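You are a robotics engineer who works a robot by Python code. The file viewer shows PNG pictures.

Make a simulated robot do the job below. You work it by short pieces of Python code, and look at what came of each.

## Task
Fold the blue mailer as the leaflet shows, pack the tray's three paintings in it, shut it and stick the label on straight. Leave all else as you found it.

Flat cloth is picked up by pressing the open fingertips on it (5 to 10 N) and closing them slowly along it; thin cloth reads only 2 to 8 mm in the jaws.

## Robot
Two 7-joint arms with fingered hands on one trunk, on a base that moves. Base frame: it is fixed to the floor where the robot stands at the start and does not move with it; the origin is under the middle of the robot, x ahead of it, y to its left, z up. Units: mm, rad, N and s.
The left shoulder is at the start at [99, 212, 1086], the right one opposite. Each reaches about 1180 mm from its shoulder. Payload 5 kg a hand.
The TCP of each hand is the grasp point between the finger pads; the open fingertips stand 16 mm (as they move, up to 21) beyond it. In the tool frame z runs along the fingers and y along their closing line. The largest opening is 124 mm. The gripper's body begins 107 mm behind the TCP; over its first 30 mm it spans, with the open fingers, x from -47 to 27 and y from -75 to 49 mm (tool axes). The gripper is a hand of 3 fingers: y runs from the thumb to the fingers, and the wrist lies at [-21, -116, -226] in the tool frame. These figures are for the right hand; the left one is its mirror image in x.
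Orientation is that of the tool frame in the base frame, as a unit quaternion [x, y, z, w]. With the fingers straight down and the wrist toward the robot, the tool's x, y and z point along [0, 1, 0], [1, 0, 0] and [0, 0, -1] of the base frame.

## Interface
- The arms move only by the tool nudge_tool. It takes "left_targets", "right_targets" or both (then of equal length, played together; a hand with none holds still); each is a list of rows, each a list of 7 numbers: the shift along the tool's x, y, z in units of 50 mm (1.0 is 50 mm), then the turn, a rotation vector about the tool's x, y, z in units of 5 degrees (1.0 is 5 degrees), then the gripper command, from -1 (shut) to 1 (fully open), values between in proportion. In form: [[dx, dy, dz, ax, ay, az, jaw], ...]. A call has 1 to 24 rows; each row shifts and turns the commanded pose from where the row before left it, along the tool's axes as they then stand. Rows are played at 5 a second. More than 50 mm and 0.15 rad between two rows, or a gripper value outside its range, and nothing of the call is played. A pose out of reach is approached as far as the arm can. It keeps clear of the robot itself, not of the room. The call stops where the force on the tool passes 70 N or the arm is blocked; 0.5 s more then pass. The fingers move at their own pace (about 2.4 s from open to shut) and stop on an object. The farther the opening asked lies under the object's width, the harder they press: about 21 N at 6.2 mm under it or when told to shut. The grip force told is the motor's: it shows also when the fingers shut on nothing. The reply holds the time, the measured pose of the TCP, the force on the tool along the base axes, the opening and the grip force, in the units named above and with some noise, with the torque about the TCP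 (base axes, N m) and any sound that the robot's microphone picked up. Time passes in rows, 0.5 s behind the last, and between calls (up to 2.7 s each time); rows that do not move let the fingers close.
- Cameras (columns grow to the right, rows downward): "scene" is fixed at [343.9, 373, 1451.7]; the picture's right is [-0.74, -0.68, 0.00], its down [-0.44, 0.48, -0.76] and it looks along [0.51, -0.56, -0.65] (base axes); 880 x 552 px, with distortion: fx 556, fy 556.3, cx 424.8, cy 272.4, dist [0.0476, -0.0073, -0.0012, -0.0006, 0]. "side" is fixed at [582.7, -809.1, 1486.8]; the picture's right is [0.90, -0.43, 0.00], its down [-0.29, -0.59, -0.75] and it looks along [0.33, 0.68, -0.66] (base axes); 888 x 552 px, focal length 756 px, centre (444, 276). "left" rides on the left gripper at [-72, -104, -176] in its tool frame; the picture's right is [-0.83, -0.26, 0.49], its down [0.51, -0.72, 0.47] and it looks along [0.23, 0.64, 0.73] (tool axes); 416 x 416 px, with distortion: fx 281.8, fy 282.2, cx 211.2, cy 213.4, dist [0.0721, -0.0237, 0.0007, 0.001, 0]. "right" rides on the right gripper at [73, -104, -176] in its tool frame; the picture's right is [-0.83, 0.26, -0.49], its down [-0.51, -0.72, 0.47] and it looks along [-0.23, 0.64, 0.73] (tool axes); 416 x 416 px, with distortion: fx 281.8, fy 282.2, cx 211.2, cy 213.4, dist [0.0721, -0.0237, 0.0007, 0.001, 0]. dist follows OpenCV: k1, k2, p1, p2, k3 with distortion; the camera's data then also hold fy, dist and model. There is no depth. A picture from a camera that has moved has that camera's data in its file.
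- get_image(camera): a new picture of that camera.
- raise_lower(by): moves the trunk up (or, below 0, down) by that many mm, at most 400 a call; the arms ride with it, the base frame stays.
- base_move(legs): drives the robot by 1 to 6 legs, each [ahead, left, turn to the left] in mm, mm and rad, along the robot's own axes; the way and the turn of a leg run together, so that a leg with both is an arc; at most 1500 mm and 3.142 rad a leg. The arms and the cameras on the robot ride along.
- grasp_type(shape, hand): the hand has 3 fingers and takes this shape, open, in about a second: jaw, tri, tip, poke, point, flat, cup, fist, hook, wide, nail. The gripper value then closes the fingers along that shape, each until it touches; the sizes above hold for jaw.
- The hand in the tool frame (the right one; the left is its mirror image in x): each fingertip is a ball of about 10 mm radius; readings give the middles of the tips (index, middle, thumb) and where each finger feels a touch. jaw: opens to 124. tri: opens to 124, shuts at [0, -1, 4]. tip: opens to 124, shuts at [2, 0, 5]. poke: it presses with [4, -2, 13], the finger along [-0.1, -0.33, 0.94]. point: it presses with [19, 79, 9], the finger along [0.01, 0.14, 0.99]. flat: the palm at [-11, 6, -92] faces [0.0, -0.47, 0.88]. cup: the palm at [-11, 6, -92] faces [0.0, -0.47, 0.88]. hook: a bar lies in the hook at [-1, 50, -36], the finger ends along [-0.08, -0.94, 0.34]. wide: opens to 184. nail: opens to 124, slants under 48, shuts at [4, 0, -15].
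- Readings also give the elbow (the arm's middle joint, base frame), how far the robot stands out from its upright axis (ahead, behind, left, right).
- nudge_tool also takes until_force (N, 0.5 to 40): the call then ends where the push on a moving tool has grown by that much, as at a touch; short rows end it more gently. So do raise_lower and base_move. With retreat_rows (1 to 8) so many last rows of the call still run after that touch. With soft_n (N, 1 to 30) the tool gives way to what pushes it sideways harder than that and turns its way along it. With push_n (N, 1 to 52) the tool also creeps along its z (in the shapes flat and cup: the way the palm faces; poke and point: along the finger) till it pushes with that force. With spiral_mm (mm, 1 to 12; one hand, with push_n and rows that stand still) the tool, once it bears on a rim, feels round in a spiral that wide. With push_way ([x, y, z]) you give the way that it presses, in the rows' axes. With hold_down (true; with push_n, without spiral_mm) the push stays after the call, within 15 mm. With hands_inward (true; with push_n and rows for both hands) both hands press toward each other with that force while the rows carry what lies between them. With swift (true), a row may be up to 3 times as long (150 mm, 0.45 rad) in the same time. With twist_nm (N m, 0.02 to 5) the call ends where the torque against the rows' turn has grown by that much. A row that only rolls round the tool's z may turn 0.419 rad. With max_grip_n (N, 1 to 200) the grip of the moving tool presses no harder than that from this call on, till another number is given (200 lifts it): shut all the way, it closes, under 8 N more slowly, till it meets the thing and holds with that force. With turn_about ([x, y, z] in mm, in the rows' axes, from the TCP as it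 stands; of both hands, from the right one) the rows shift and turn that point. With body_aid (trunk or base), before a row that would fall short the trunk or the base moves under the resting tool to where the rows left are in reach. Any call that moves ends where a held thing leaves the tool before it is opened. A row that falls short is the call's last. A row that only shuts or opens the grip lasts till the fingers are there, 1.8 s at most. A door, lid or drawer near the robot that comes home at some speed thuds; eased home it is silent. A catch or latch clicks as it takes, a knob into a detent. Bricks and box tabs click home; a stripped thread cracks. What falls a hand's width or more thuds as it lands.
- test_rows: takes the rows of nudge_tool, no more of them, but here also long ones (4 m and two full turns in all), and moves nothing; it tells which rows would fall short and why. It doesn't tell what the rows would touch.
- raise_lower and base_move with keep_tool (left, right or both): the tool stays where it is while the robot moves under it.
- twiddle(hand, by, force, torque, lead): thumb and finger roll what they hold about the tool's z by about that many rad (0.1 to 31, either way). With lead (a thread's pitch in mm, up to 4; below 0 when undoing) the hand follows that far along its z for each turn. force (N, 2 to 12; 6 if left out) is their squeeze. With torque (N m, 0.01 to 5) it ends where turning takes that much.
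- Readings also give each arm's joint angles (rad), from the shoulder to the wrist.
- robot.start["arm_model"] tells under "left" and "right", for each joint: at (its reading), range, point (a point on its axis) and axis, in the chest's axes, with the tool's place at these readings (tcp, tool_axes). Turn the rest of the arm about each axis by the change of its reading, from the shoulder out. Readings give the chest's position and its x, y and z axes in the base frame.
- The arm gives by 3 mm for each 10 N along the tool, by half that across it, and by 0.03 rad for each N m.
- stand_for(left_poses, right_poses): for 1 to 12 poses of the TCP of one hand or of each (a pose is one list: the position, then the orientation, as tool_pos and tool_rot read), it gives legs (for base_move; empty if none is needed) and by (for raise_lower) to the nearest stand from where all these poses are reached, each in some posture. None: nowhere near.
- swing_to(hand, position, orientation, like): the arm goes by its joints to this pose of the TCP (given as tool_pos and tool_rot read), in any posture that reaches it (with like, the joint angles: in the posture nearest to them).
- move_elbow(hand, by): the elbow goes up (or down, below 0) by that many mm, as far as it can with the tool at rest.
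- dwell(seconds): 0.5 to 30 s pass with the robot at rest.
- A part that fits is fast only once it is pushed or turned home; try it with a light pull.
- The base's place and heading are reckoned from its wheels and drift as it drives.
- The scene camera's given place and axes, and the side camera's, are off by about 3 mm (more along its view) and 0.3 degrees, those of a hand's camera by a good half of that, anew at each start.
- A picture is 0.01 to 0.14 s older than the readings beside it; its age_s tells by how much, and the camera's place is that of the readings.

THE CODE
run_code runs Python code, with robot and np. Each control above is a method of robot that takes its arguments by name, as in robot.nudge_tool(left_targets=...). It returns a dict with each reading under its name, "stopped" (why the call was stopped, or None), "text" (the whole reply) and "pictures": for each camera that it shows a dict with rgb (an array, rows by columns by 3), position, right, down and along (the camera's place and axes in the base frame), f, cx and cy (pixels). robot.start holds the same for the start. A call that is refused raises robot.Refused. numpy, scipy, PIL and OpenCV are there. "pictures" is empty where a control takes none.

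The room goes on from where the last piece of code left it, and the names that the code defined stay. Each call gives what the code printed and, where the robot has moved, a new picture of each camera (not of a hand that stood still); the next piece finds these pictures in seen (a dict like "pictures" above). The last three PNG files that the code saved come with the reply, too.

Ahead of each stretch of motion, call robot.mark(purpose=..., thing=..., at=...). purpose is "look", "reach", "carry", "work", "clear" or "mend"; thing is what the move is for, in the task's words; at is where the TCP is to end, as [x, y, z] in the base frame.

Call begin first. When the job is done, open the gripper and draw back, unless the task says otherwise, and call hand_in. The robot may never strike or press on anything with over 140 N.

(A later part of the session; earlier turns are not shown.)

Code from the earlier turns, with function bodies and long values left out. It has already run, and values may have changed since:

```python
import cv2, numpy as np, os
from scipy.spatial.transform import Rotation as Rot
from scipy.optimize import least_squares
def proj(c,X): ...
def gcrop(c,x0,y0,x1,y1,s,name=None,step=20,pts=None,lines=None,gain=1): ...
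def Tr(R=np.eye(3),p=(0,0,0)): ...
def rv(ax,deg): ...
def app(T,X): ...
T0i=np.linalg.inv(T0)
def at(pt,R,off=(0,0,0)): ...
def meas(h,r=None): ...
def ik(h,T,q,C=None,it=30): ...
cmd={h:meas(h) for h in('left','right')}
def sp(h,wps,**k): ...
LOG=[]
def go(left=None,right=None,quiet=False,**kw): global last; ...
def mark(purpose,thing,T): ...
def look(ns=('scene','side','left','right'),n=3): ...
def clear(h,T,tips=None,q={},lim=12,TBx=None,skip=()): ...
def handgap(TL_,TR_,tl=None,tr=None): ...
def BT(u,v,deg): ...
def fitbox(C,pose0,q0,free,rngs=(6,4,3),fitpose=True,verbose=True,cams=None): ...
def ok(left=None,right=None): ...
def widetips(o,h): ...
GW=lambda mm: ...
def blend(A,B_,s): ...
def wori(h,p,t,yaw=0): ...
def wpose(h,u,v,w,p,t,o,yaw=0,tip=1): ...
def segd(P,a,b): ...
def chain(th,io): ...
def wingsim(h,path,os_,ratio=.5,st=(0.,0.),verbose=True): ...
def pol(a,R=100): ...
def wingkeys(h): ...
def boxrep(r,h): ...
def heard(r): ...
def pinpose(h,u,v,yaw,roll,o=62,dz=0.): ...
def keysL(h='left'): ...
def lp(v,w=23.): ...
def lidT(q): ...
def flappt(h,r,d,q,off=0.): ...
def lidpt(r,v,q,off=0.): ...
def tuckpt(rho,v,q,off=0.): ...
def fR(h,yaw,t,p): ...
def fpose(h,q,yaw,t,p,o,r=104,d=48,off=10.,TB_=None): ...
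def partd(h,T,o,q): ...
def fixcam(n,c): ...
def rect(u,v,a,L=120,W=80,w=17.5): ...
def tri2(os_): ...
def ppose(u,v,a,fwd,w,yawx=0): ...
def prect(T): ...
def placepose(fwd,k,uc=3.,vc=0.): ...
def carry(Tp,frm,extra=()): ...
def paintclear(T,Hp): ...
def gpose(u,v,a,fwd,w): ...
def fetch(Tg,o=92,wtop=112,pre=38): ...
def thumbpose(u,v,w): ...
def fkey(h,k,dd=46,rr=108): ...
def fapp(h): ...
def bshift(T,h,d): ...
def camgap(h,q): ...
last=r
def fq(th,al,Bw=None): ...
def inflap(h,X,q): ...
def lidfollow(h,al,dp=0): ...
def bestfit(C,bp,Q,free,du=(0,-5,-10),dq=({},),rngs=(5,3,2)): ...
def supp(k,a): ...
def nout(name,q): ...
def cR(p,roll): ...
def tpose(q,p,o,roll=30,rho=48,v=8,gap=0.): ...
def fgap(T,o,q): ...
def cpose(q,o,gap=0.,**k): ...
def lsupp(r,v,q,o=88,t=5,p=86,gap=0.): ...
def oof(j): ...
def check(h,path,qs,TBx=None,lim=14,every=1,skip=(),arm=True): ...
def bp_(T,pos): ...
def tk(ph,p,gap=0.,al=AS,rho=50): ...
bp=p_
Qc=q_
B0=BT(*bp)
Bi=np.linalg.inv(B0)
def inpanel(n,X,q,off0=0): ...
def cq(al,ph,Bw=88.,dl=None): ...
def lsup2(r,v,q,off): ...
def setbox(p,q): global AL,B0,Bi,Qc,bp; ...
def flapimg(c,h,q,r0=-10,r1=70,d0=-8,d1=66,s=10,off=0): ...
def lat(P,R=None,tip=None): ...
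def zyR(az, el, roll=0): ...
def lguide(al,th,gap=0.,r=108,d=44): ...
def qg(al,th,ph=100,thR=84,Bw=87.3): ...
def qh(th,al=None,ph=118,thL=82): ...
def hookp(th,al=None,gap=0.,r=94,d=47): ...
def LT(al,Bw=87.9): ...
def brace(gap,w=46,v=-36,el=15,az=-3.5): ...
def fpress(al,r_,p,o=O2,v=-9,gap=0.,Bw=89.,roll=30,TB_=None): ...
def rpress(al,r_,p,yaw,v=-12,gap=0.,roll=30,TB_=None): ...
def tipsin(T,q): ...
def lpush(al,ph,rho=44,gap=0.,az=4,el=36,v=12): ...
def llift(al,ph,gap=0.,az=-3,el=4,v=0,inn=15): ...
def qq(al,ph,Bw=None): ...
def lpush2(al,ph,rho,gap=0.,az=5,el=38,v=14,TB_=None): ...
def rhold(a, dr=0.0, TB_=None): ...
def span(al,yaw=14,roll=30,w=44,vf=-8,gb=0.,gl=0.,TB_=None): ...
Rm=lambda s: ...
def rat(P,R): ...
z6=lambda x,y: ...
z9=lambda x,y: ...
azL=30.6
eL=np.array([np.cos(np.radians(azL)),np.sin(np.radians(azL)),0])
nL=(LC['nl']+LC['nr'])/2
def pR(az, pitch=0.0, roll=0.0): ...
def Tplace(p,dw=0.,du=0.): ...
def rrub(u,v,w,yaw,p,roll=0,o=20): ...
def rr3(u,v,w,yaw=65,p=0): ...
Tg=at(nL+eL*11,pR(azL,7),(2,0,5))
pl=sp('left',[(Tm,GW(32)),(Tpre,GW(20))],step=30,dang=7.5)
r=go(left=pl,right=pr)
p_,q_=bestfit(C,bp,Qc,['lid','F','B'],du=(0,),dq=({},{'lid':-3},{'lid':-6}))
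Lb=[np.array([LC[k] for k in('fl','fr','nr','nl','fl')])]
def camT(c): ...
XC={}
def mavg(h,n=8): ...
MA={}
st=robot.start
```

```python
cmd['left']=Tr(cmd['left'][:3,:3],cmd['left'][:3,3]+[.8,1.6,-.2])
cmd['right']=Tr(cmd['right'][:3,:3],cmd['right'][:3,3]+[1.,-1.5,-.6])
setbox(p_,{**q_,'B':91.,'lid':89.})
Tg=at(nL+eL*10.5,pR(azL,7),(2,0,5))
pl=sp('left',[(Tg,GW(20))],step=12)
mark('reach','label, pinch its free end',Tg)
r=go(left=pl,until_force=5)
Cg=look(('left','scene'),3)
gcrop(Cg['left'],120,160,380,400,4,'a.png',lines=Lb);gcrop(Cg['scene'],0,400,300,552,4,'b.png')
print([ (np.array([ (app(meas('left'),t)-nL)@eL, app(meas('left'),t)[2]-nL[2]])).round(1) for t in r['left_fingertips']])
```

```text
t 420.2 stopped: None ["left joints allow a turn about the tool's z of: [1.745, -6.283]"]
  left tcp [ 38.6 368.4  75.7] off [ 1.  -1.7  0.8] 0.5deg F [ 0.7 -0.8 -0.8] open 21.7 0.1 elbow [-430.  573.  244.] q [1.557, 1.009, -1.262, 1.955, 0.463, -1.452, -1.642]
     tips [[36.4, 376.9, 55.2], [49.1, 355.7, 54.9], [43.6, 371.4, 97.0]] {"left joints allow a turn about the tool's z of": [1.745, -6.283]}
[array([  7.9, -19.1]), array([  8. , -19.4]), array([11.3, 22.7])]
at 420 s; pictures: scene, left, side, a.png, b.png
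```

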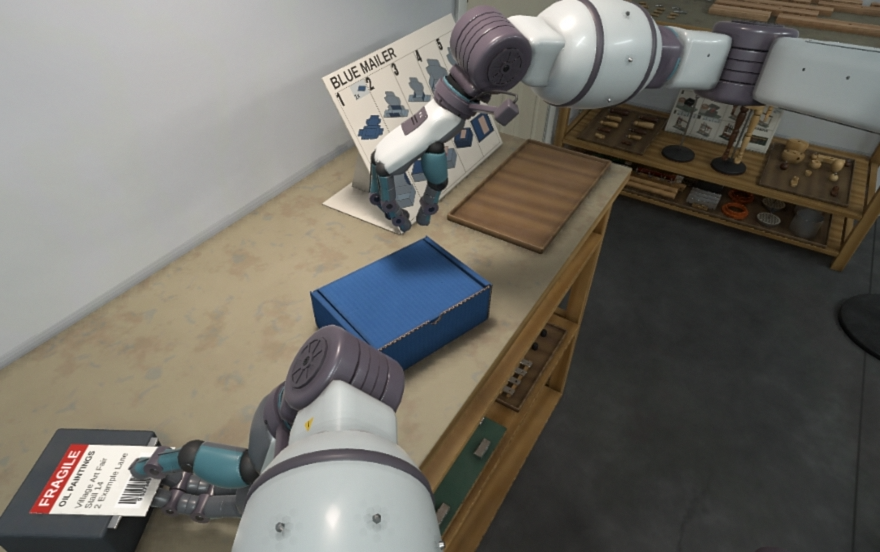

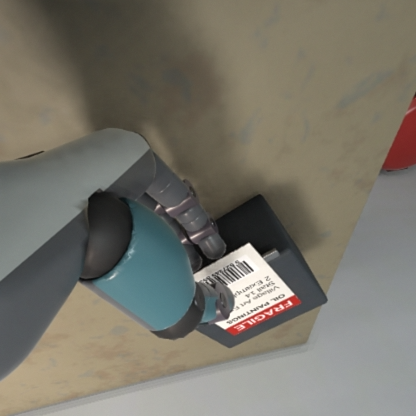

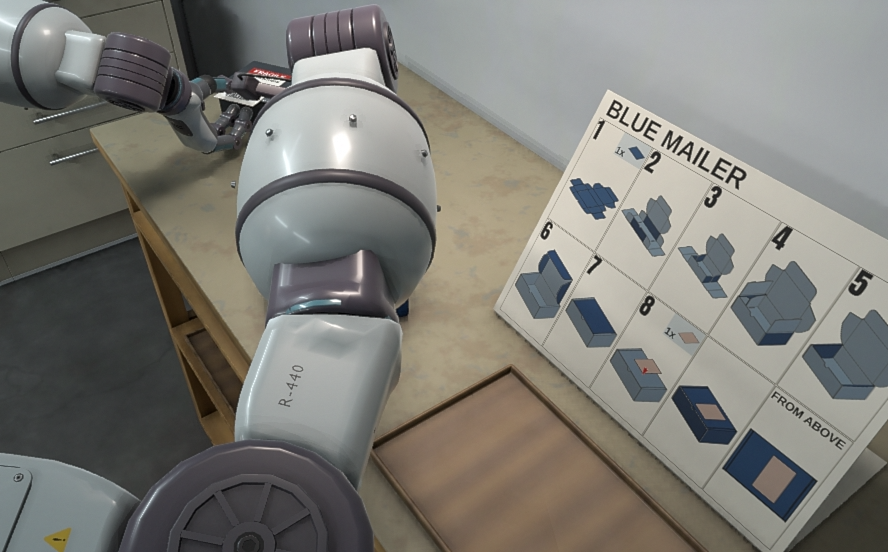

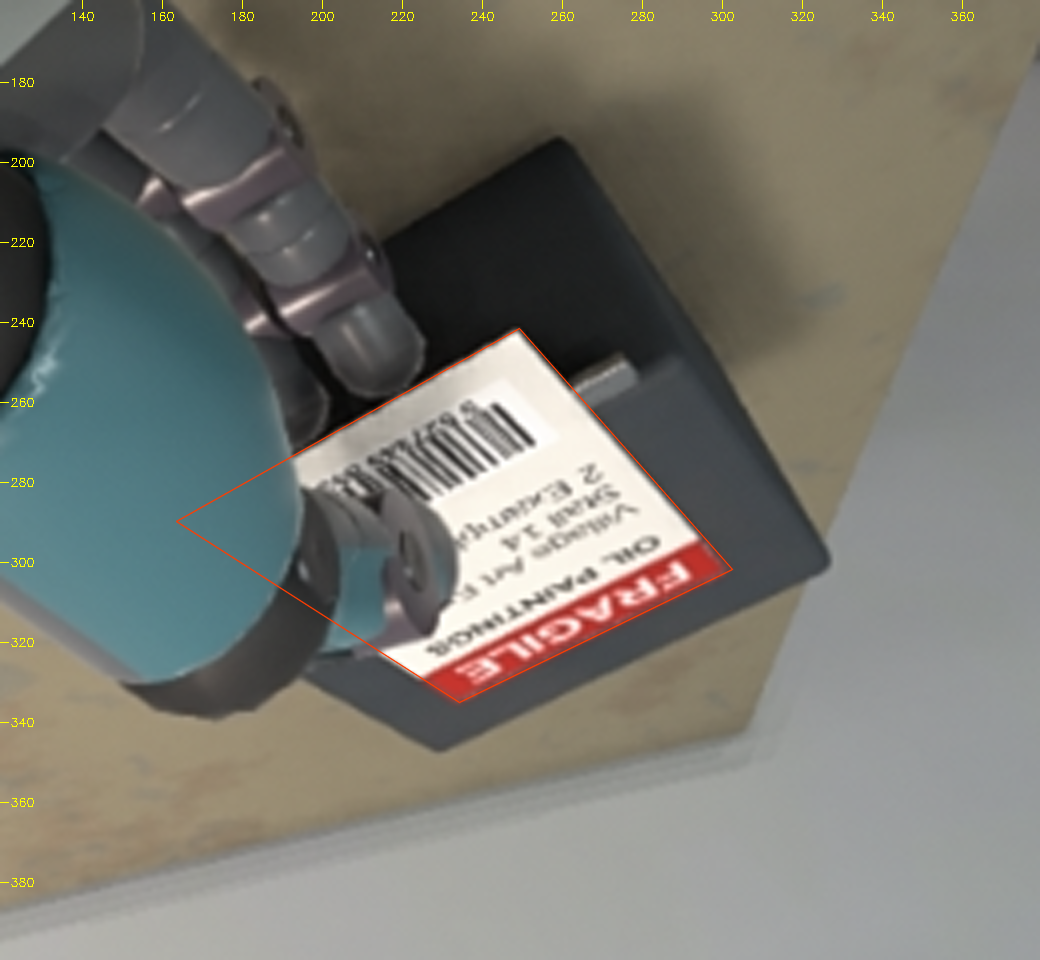

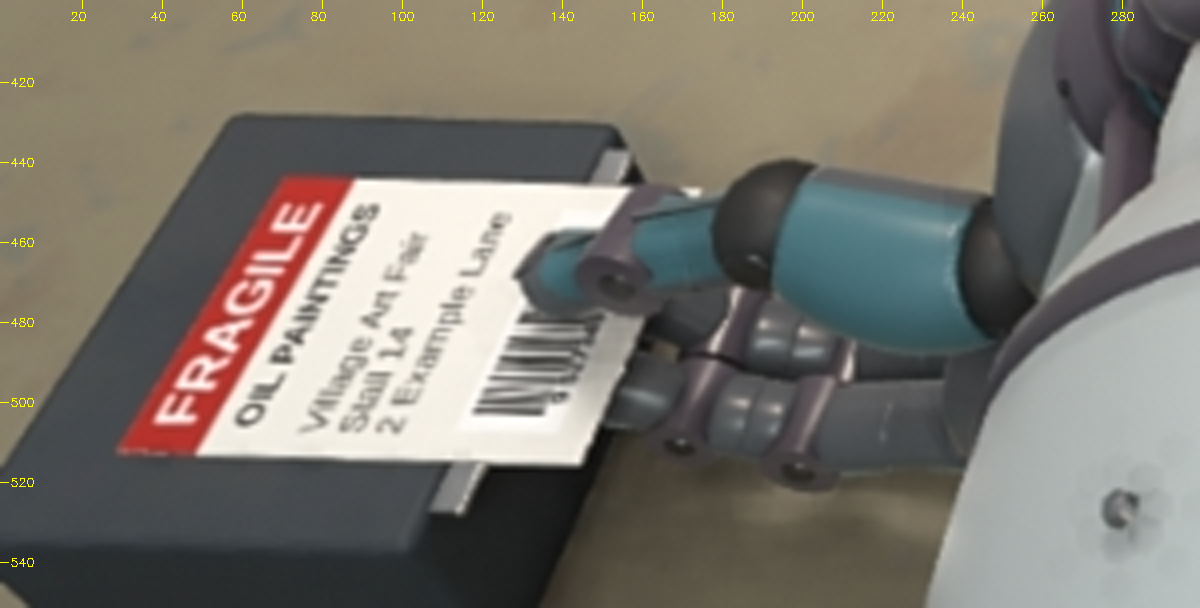

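```python
Tg2=Tr(cmd['left'][:3,:3],cmd['left'][:3,3]+eL*1.5+[0,0,-.8])
r=go(left=[(Tg2,GW(10)),(Tg2,-1.),(Tg2,-1.),(Tg2,-1.)],max_grip_n=12)
print(r['left_fingertips'],r.get('left_touch'))
Cg=look(('left','scene'),3)
gcrop(Cg['left'],120,160,380,400,4,'a.png',lines=Lb);gcrop(Cg['scene'],0,400,300,552,4,'b.png',lines=Lb)
print([ (np.array([ (app(meas('left'),t)-nL)@eL, app(meas('left'),t)[2]-nL[2]])).round(1) for t in r['left_fingertips']])
```

```text
t 422.1 stopped: None ["left joints allow a turn about the tool's z of: [1.745, -6.283]"]
  left tcp [ 39.8 369.9  75.3] off [ 0.9 -0.9  1.2] 0.5deg F [0.9 0.4 0.5] open 0.1 12.1 elbow [-430.  573.  244.] q [1.557, 1.007, -1.262, 1.951, 0.461, -1.447, -1.642]
     tips [[38.8, 379.2, 69.6], [50.3, 359.1, 68.6], [43.5, 372.7, 84.7]] {'left_mean force': [0.69, 0.32, 0.43], 'left_touch': [[-8.1, -2.3, 4.5], [14.7, -2.5, 3.7], [-0.3, -1.8, 4.3]], "left joints allow a turn about the tool's z of": [1.745, -6.283]}
[[-8.5, 5.2, 4.5], [14.6, 6.1, 4.4], [-0.6, -9.9, 3.4]] [[-8.1, -2.3, 4.5], [14.7, -2.5, 3.7], [-0.3, -1.8, 4.3]]
[array([11.1, -4.7]), array([10.8, -5.7]), array([11.9, 10.4])]
at 422 s; pictures: scene, left, side, a.png, b.png
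```

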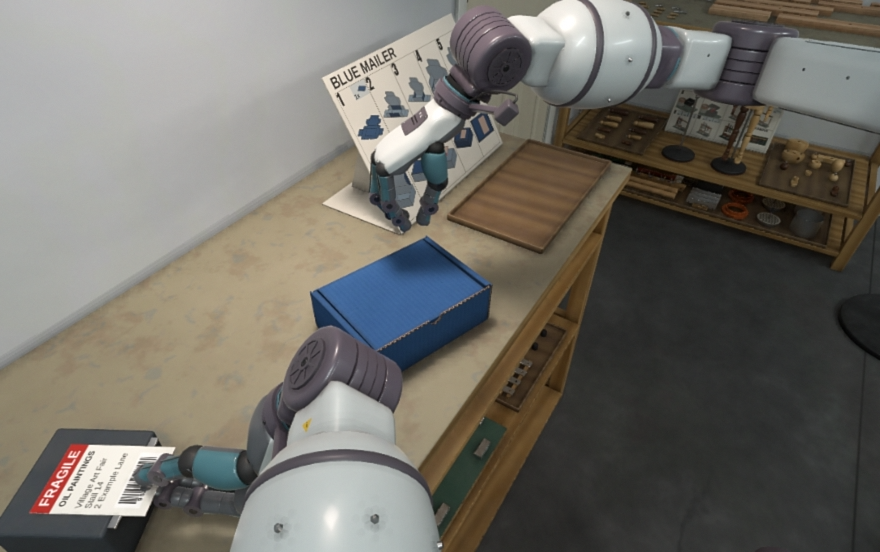

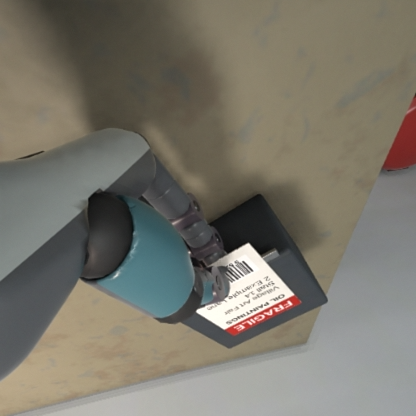

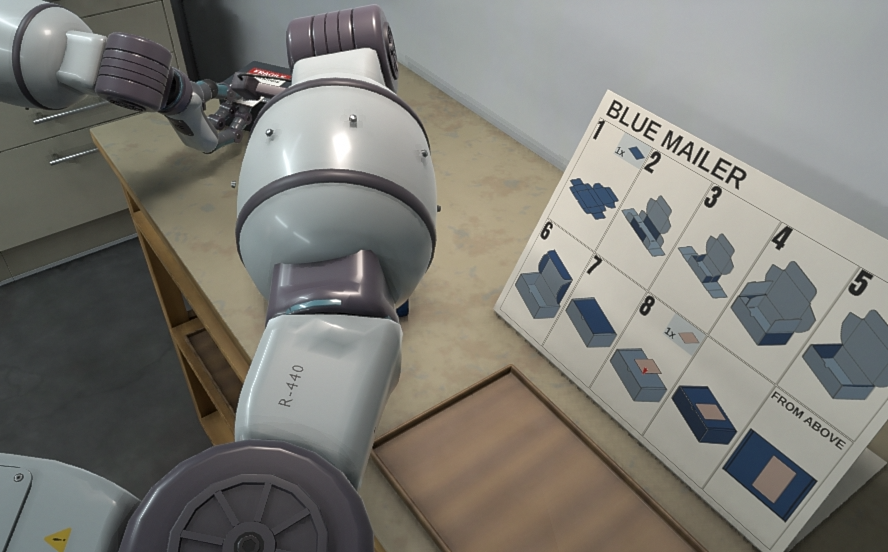

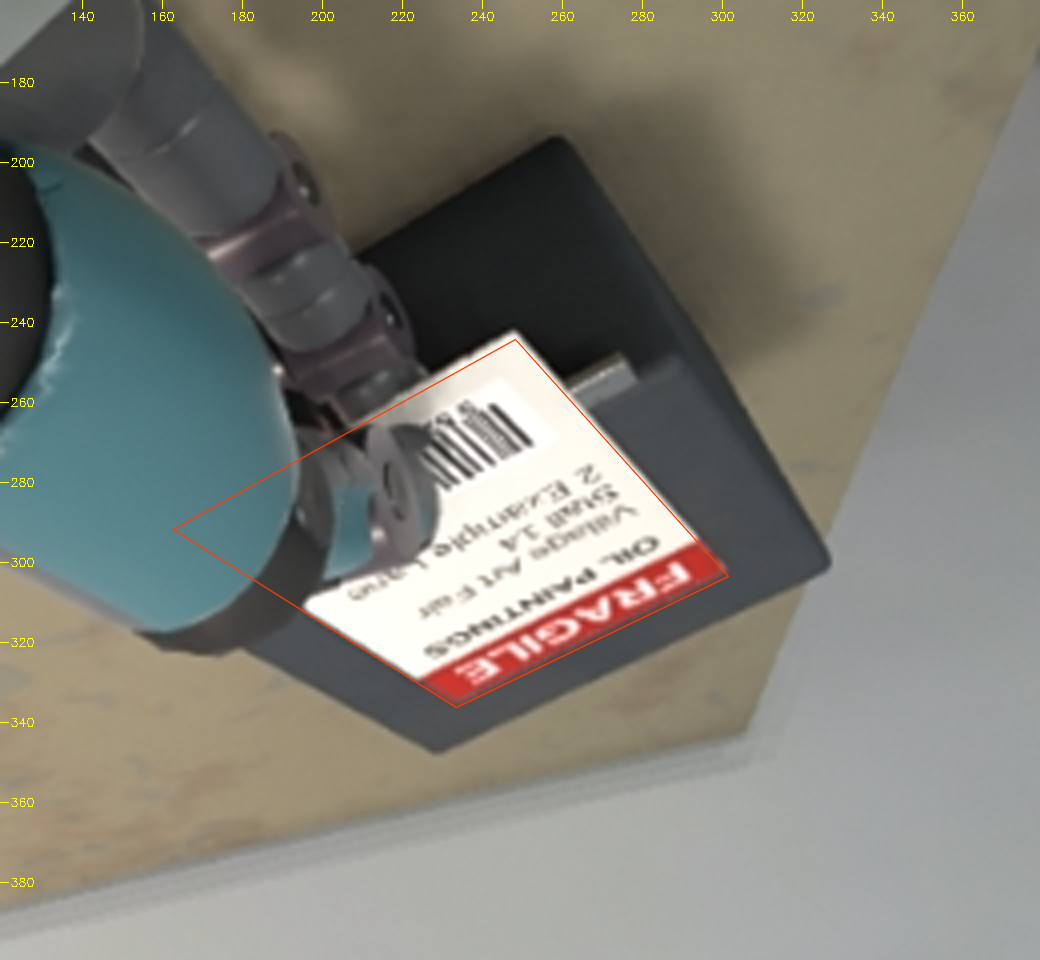

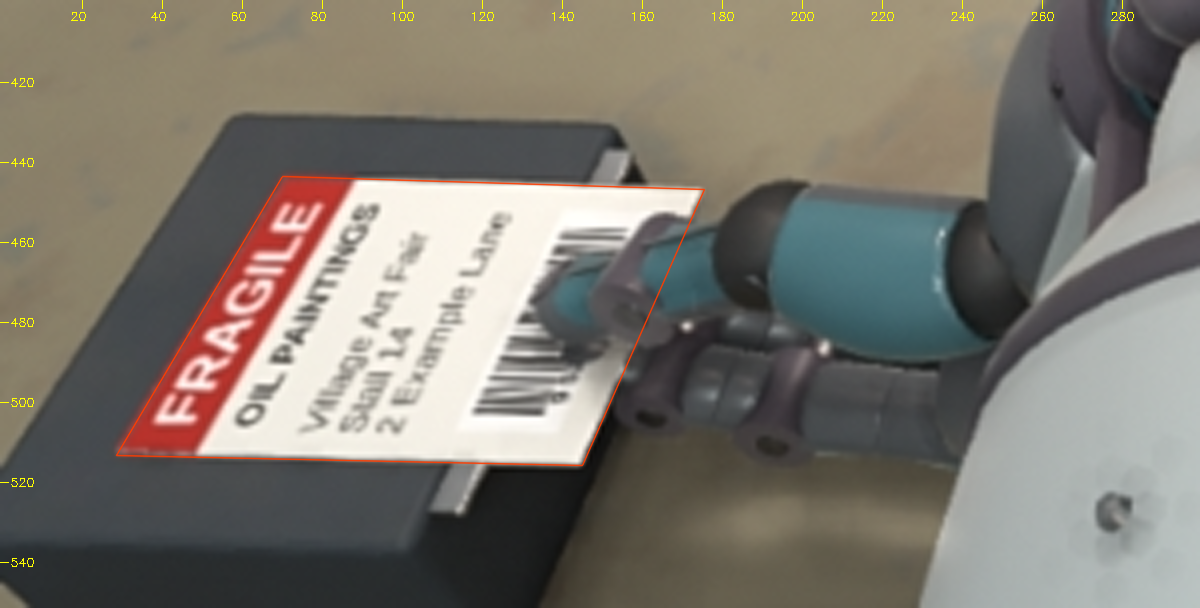

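```python
Tg2=cmd['left'].copy();farL=nL+eL*114.5;axL=np.array([-eL[1],eL[0],0])
def peel(a,up_=0.,back=0.):
    R=rv(axL,a);T=Tr(R,farL-R@farL)@Tg2;T[:3,3]+=np.array([0,0,up_])-eL*back;return T
pl=[(peel(a,u,b),-1.) for a,u,b in[(2,0,0),(5,0,0),(8.5,0,0),(12,0,0),(15,1,0),(17,5,1),(18,11,3),(18,16,5)]]
print([p[0][:3,3].round(1).tolist() for p in pl])
mark('work','label, peel it off the dispenser',pl[-1][0])
r=go(left=pl,until_force=6)
print(r['left_fingertips'],r.get('left_touch'))
Cg=look(('left','scene','side'),3)
gcrop(Cg['left'],120,160,380,400,4,'a.png',lines=Lb);gcrop(Cg['scene'],0,380,300,552,4,'b.png',lines=Lb);gcrop(Cg['side'],120,10,330,170,6,'c.png',lines=Lb)
```

```text
[[39.0, 370.8, 77.9], [39.3, 371.0, 83.5], [39.9, 371.4, 90.0], [40.9, 372.0, 96.5], [42.1, 372.7, 102.9], [42.1, 372.7, 110.5], [40.8, 371.9, 118.3], [39.1, 370.9, 123.3]]
t 424.6 stopped: None ["left joints allow a turn about the tool's z of: [2.269, -6.283]"]
  left tcp [ 38.7 369.6 123.8] off [-0.4 -1.4  0.5] 0.3deg F [-0.6  0.1  0.2] open 0.1 12.2 elbow [-412.  568.  279.] q [1.682, 0.998, -1.168, 1.873, 0.904, -1.566, -1.822]
     tips [[36.1, 377.8, 117.2], [47.3, 357.7, 116.4], [44.7, 373.8, 131.3]] {'left_touch': [[-8.0, -2.3, 4.1], [15.1, -1.8, 3.1], [0.0, -2.0, 3.9]], "left joints allow a turn about the tool's z of": [2.269, -6.283]}
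[[-8.5, 5.2, 4.5], [14.6, 6.1, 4.4], [-0.6, -9.9, 3.4]] [[-8.0, -2.3, 4.1], [15.1, -1.8, 3.1], [0.0, -2.0, 3.9]]
at 425 s; pictures: scene, left, side, a.png, b.png, c.png
```

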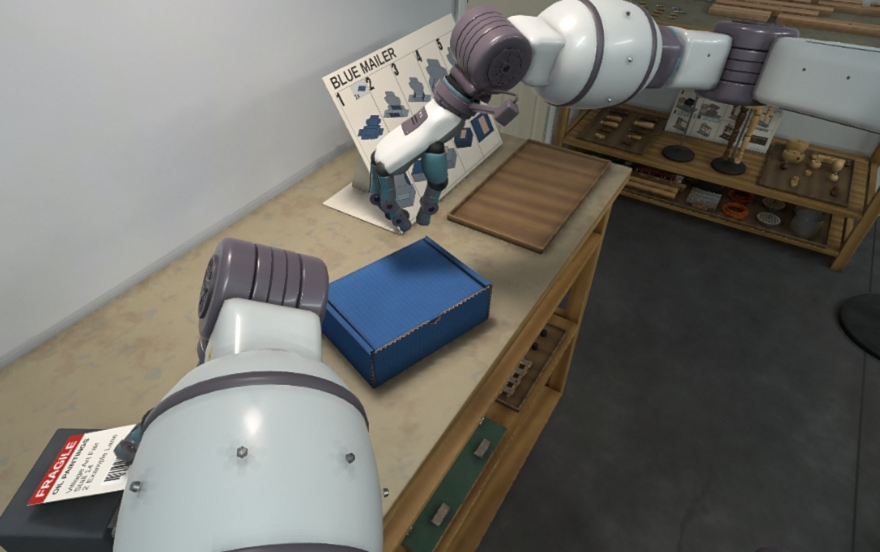

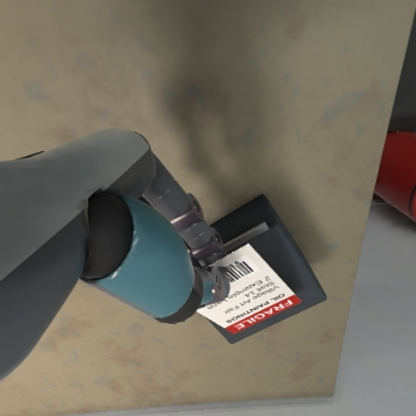

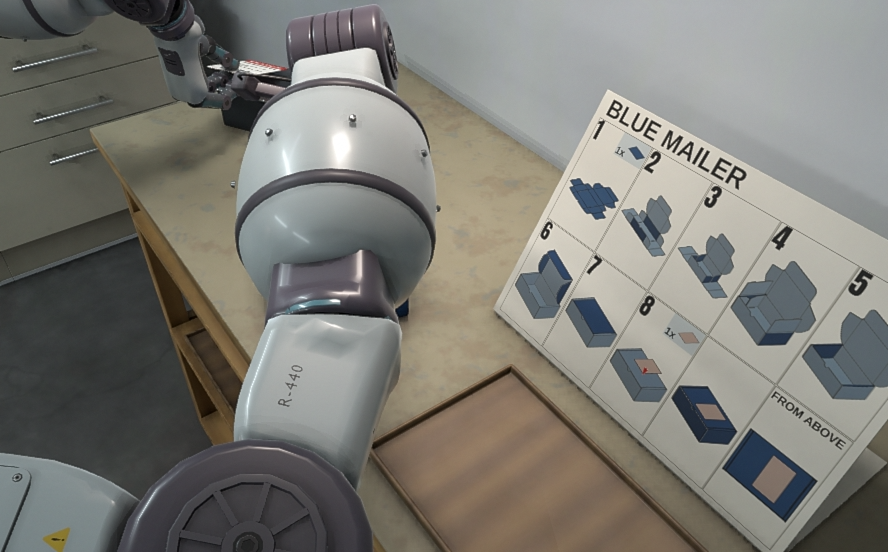

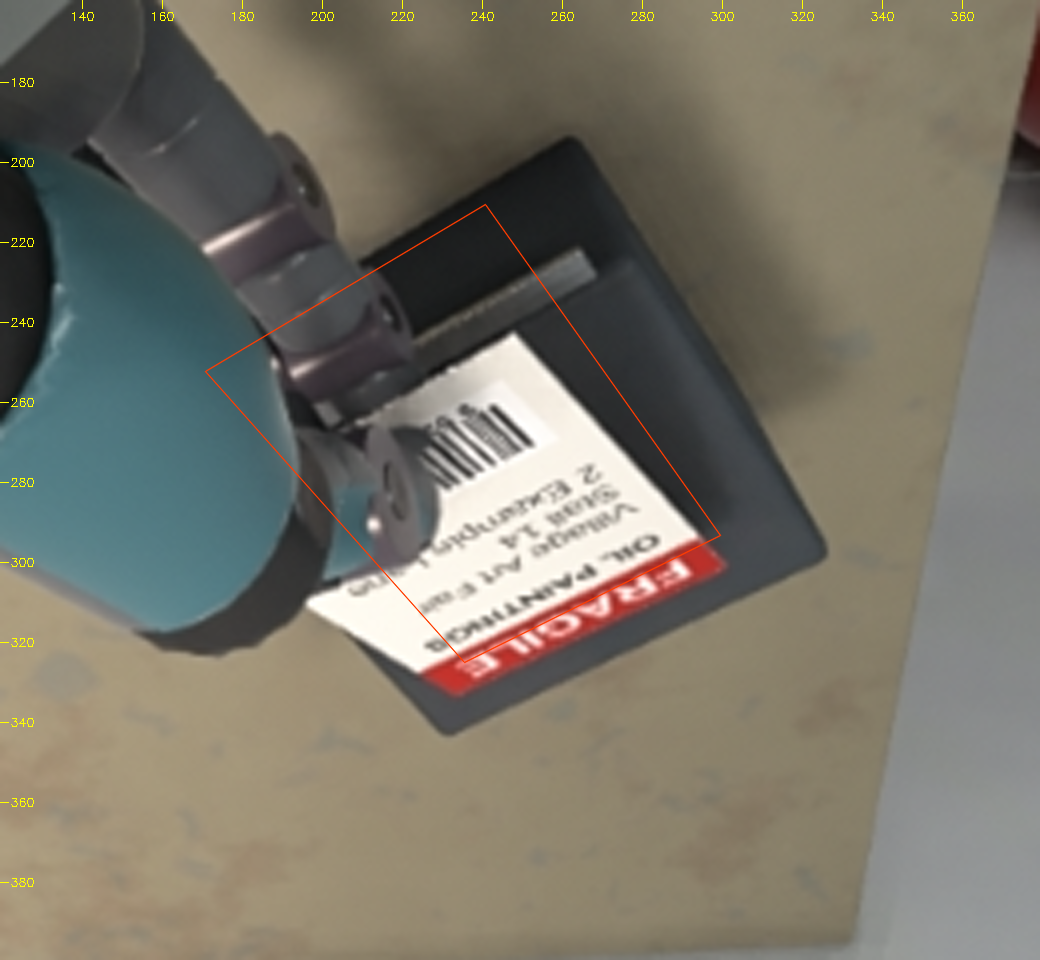

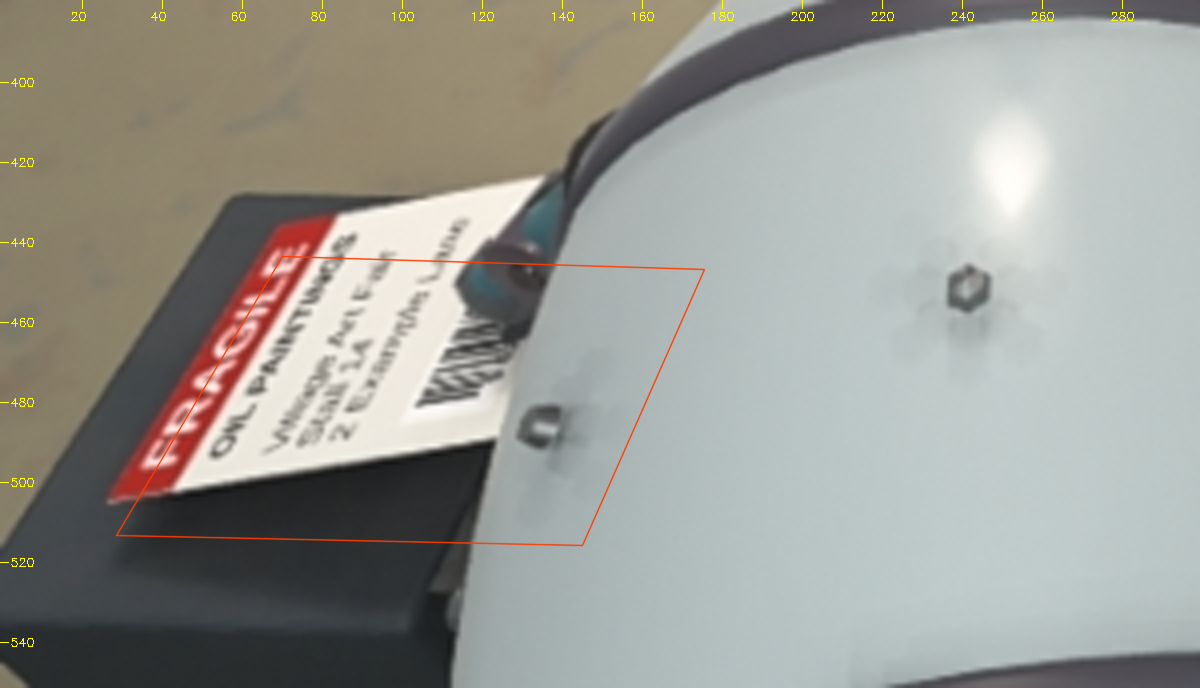

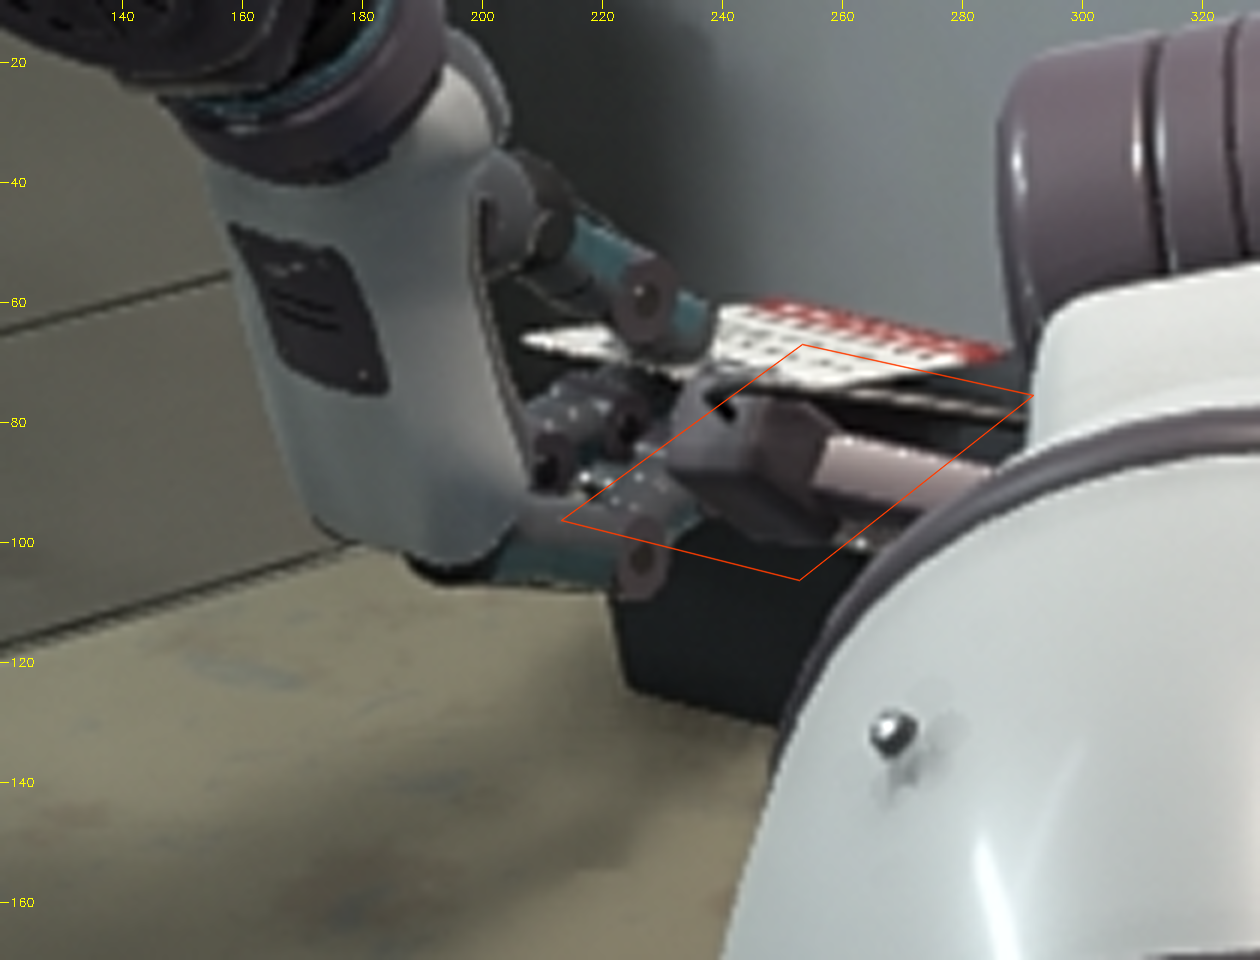

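```python
zz=lambda x,y,x0,y0,s:((x+.5)/s-.5+x0,(y+.5)/s-.5+y0)
LLn,LWd=114.5,76.5
CN={'fl':(LLn,LWd/2,0),'fr':(LLn,-LWd/2,0),'nl':(0,LWd/2,0),'nr':(0,-LWd/2,0)}   # label frame: x along, y left, z up
ob=[(Cg['left'],'nl',zz(515,332,120,160,4)),(Cg['left'],'fl',zz(726,568,120,160,4)),(Cg['left'],'fr',zz(457,697,120,160,4)),
    (Cg['scene'],'fl',zz(106,502,0,380,4)),(Cg['scene'],'fr',zz(277,225,0,380,4)),(Cg['side'],'nl',zz(520,340,120,10,6)),(Cg['side'],'fr',zz(1007,353,120,10,6))]
Lab0=Tr(rv((0,0,1),azL),nL);Hlab=np.linalg.inv(Tg2)@Lab0
def pert(T,x): return T@Tr(Rot.from_rotvec(np.radians(x[3:6])).as_matrix(),x[:3])
Lg=cmd['left']@Hlab
f=lambda x:np.concatenate([proj(c,app(pert(Lg,x),CN[k]))-uv for c,k,uv in ob]+[x*.05])
s=least_squares(f,np.zeros(6));print(s.x.round(2),s.fun.round(1))
Lab=pert(Lg,s.x);Hlab=np.linalg.inv(cmd['left'])@Lab
print(Hlab.round(3));print({k:app(Lab,v).round(1).tolist() for k,v in CN.items()},np.degrees(np.arcsin(-Lab[2,0])))
C=look(('scene','right'),6)
top=[np.array([app(B0,(x*77.7,y*109.5,72)) for x,y in((1,1),(1,-1),(-1,-1),(-1,1),(1,1))])]
gcrop(C['scene'],300,225,505,395,6,'a.png',gain=1.4,step=10)
gcrop(C['right'],0,100,240,416,4,'b.png',gain=1.2)
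```

```text
[-1.45 -0.23  0.02  0.44 -0.52  0.26] [ 0.3  0.2  1.   0.2  0.7  0.2  1.  -0.1  0.9  0.1  0.4  0.5  0.6 -0.4 -0.1 -0.   0.   0.  -0.   0. ]
[[-0.005 -1.     0.008  2.23 ]
 [-0.131 -0.007 -0.991  0.829]
 [ 0.991 -0.006 -0.131 -8.45 ]
 [ 0.     0.     0.     1.   ]]
{'fl': [107.6, 453.8, 92.1], 'fr': [146.6, 388.1, 91.4], 'nl': [13.8, 397.8, 126.5], 'nr': [52.9, 332.0, 125.8]} 17.480428072923562
at 425 s; pictures: a.png, b.png
```

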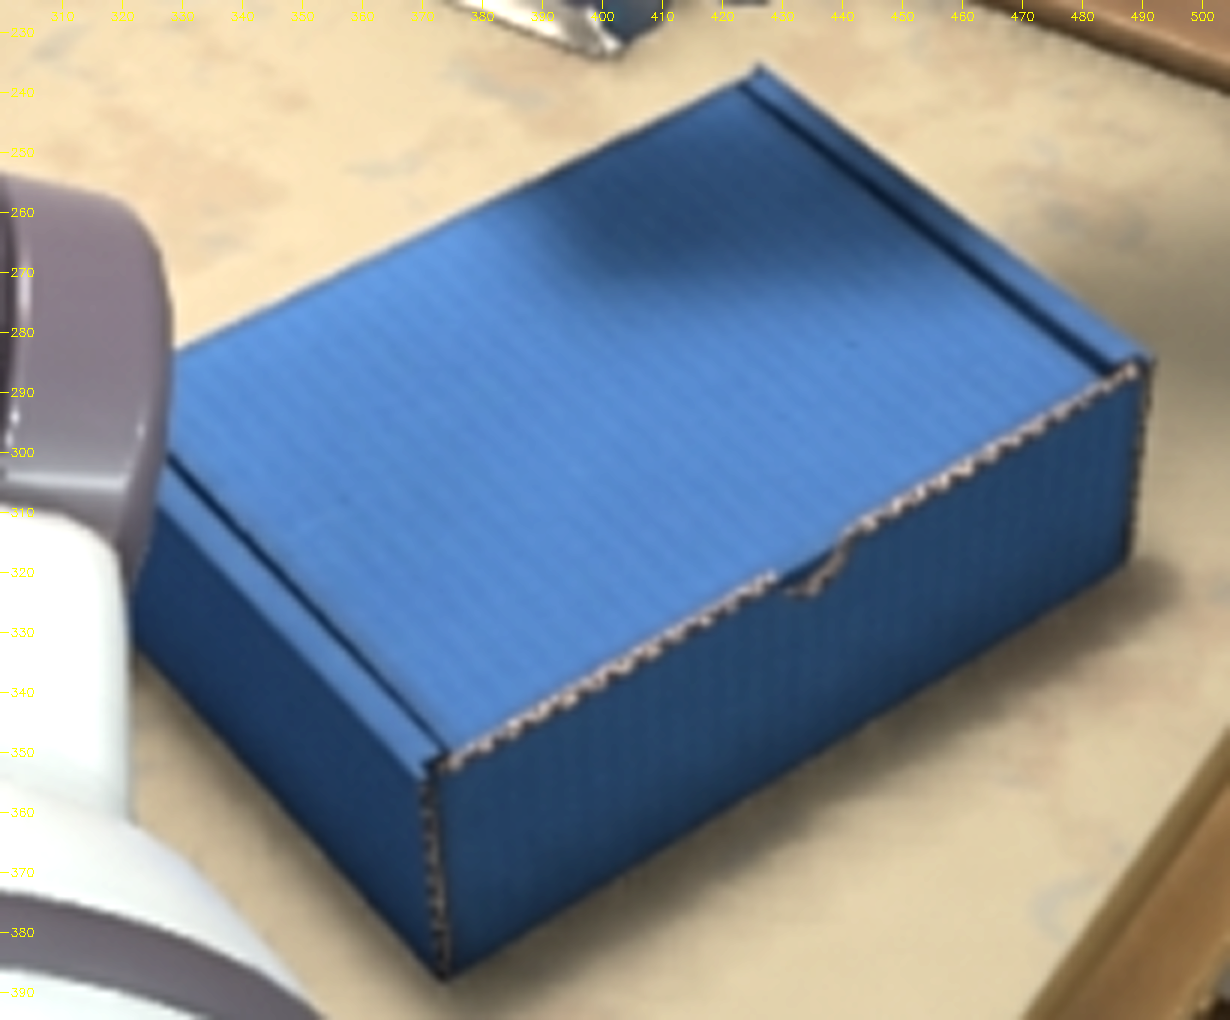

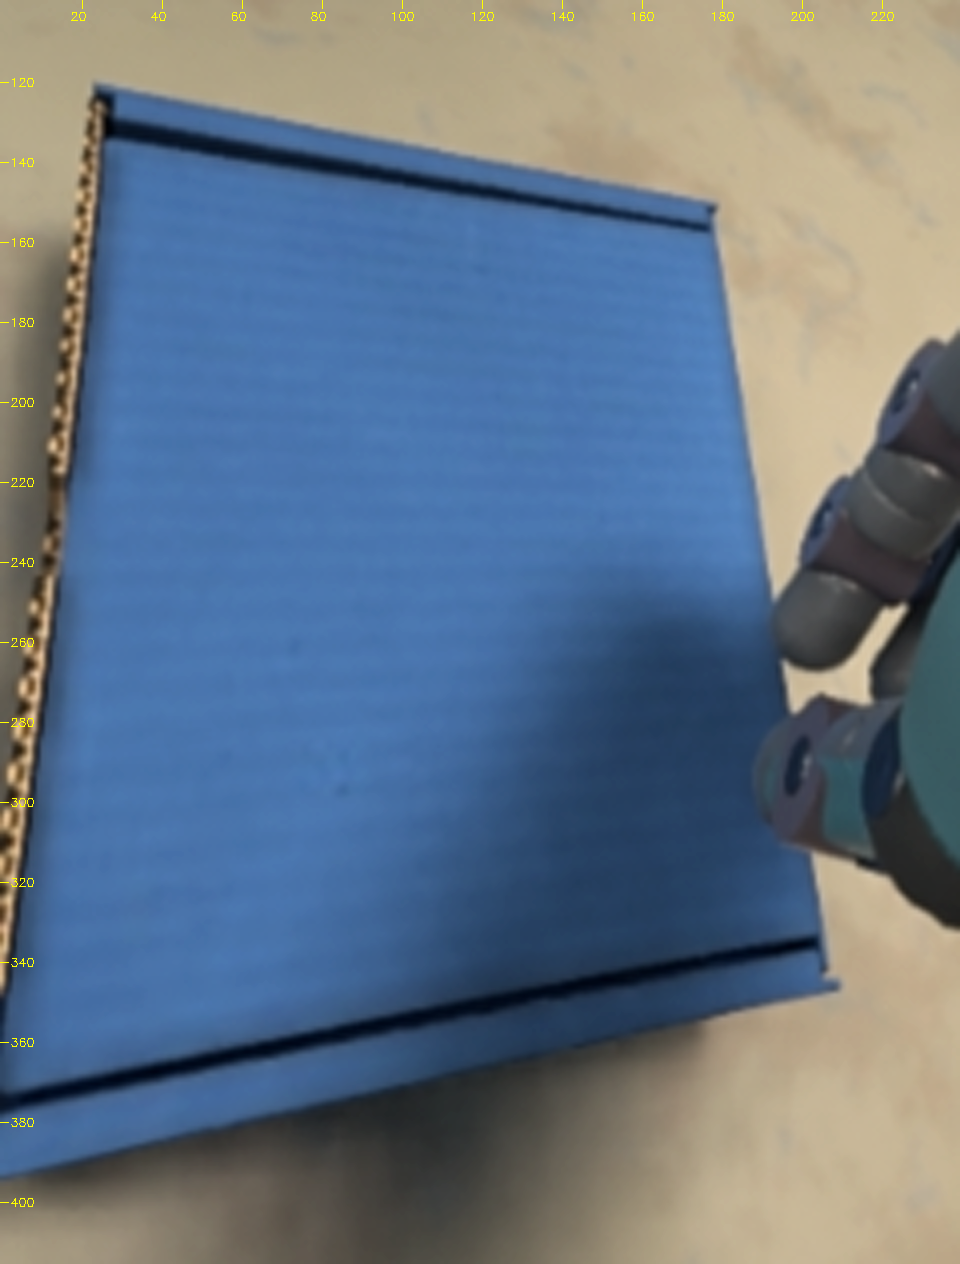

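```python
a_,b_,hh=76.7,109.5,73.
ob=[(C['scene'],(a_,-b_,hh),zz(760,63,300,225,6)),(C['scene'],(-a_,-b_,hh),zz(1156,352,300,225,6)),(C['scene'],(-a_,b_,hh),zz(424,766,300,225,6)),(C['scene'],(-a_,b_,-1),zz(441,982,300,225,6)),
    (C['right'],(-a_,b_,hh),zz(94,82,0,100,4)),(C['right'],(a_,b_,hh),zz(719,205,0,100,4)),(C['right'],(a_,-b_,hh),zz(840,987,0,100,4))]
for sel in(slice(0,4),slice(4,7),slice(0,7)):
    f=lambda x:np.concatenate([proj(c,app(BT(*x),np.array(P)))-uv for c,P,uv in ob[sel]])
    s=least_squares(f,bp);print(s.x.round(2),s.fun.round(1))
print(bp,B0[2,3])
p_,q_=fitbox(C,bp,{**Qc,'B':90.5,'lid':89.8},['F'],rngs=(3,2,2))
setbox((p_+s.x)/2,{**q_,'F':90.});print(bp)
Hi=np.linalg.inv(Hlab)
def labpose(tilt,dw=0.,du=0.,dv=0.,yaw=0.,roll=0.):
    return B0@at((57.2+du,-19.6+dv,71.8+dw),rv((0,0,1),yaw)@rv((0,1,0),tilt)@rv((1,0,0),roll),(LLn,0,0))
qL=np.array(last['left_joint angles']);LT0=[[-8.5,5.2+3,4.5],[14.6,6.1+3,4.4],[-0.6,-9.9,3.4]]
for t in(14,16,18,20,22):
    T=labpose(t)@Hi;print(t,(Bi@T)[:3,3].round(1),clear('left',T,LT0,Qc,30,B0),clear('left',T,widetips(8,'left'),Qc,30,B0))
Th=labpose(19,9)@Hi
Tm1=Tr(blend(cmd['left'],Th,.2)[:3,:3],cmd['left'][:3,3]+[-22,-65,14]);Tm2=Tr(blend(cmd['left'],Th,.8)[:3,:3],[-40,55,138])
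pl=sp('left',[(Tm1,-1.),(Tm2,-1.),(Th,-1.)],step=28,dang=6)
q=qL
for i,(T,j) in enumerate(pl):
    q,e,pts=ik('left',T,q);P=np.array([app(T@Hlab,v) for v in CN.values()])
    print(i,T[:3,3].round(),'labmin',P[:,2].min().round(1),clear('left',T,LT0,Qc,25,B0),handgap(T,cmd['right'],LT0,widetips(8,'right')),camgap('left',q),q.round(1))
print(ok(left=pl))
```

```text
[ -7.26 -20.59 -18.53] [ 0.7 -0.4 -0.8 -0.2 -0.1  0.6  0.3 -0.1]
[ -8.05 -17.07 -18.3 ] [ 0.7 -0.  -1.  -1.3  0.2  0.8]
[ -7.95 -18.09 -18.18] [-0.2  0.4 -1.3  0.5 -0.2  2.2  0.2  1.5  0.8  0.9 -0.8 -0.8  1.   1.6]
[ -6.66424879 -19.58746373 -18.58510954] 1.0
pose [ -7.56 -19.45 -18.77] {'F': (89.8, 64)} n 270 med 0.23
[ -7.75227999 -18.76812338 -18.47478316]
14 [-45.7 -17.4  97.2] {'F': ('m2', -5.3), 'lid': ('m2', -3.5), 'tuck': ('m2', -3.5)} {'F': ('m2', -8.9), 'lid': ('m2', -7.6), 'tuck': ('m2', -7.6)}
16 [-44.8 -17.4 100.7] {'F': ('m2', -0.9), 'lid': ('m2', 0.8), 'tuck': ('m2', 0.8)} {'F': ('m2', -4.7), 'lid': ('m2', -3.1), 'tuck': ('m2', -3.0)}
18 [-43.7 -17.4 104.3] {'F': ('m2', 3.7), 'lid': ('m2', 5.0), 'tuck': ('m2', 5.0)} {'F': ('m2', -0.1), 'lid': ('m2', 1.3), 'tuck': ('m2', 1.3)}
20 [-42.5 -17.4 107.8] {'F': ('m2', 8.3), 'lid': ('m2', 9.5), 'tuck': ('m2', 9.5)} {'F': ('m2', 4.6), 'lid': ('m2', 5.7), 'tuck': ('m2', 5.7)}
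22 [-41.2 -17.4 111.2] {'F': ('m2', 13.0), 'lid': ('m2', 14.0), 'tuck': ('m2', 14.0)} {'F': ('m2', 9.2), 'lid': ('m2', 10.2), 'tuck': ('m2', 10.2)}
0 [ 35. 359. 127.] labmin 94.7 {} ('wrist', 'palm', 272) 3.6 [ 1.7  1.  -1.2  1.9  0.9 -1.6 -1.8]
1 [ 26. 335. 133.] labmin 101.1 {} ('wrist', 'cam', 259) 4.6 [ 1.7  1.  -1.2  1.9  0.9 -1.6 -1.8]
2 [ 18. 310. 137.] labmin 104.7 {} ('wrist', 'cam', 244) 5.9 [ 1.7  1.  -1.2  2.   0.9 -1.6 -1.9]
3 [ 11. 285. 137.] labmin 104.8 {} ('wrist', 'cam', 227) 6.4 [ 1.7  1.  -1.2  2.   0.9 -1.6 -1.9]
4 [  5. 260. 138.] labmin 104.8 {} ('wrist', 'cam', 210) 6.8 [ 1.7  1.  -1.2  2.   0.9 -1.6 -1.9]
5 [ -2. 235. 138.] labmin 104.7 {} ('wrist', 'cam', 194) 7.2 [ 1.7  0.9 -1.2  2.1  0.9 -1.6 -1.9]
6 [ -8. 209. 138.] labmin 104.7 {} ('wrist', 'cam', 178) 7.7 [ 1.7  0.9 -1.2  2.1  0.9 -1.6 -1.9]
7 [-13. 183. 138.] labmin 104.6 {} ('wrist', 'cam', 162) 8.3 [ 1.7  0.9 -1.2  2.1  0.9 -1.6 -1.9]
8 [-19. 157. 138.] labmin 104.5 {} ('wrist', 'cam', 146) 9.0 [ 1.7  0.8 -1.2  2.1  0.9 -1.6 -1.9]
9 [-24. 132. 138.] labmin 104.4 {} ('wrist', 'cam', 131) 9.9 [ 1.7  0.8 -1.2  2.1  0.9 -1.6 -1.9]
10 [-30. 106. 138.] labmin 104.3 {} ('wrist', 'cam', 117) 10.9 [ 1.7  0.8 -1.2  2.1  0.9 -1.6 -2. ]
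11 [-35.  80. 138.] labmin 104.2 {} ('wrist', 'cam', 103) 12.2 [ 1.7  0.8 -1.2  2.1  0.9 -1.6 -2. ]
12 [-40.  55. 138.] labmin 104.1 {} ('wrist', 'cam', 89) 13.6 [ 1.7  0.7 -1.2  2.1  0.9 -1.6 -2. ]
13 [-45.  30. 135.] labmin 100.5 {} ('wrist', 'cam', 77) 15.9 [ 1.7  0.7 -1.3  2.1  0.9 -1.6 -2. ]
14 [-49.   5. 126.] labmin 92.3 {} ('wrist', 'cam', 65) 18.8 [ 1.7  0.7 -1.3  2.1  0.9 -1.6 -2. ]
15 [-53. -13. 119.] labmin 85.0 {'F': ('m2', 18.2), 'lid': ('m2', 19.3), 'tuck': ('m2', 19.3)} ('wrist', 'cam', 57) 21.1 [ 1.7  0.6 -1.3  2.1  0.9 -1.6 -2.1]
16 [-54. -22. 116.] labmin 81.8 {'F': ('m2', 14.9), 'lid': ('m2', 16.0), 'tuck': ('m2', 16.0)} ('wrist', 'cam', 54) 22.2 [ 1.7  0.6 -1.3  2.1  0.9 -1.6 -2.1]
True
at 425 s; pictures: scene, side
```

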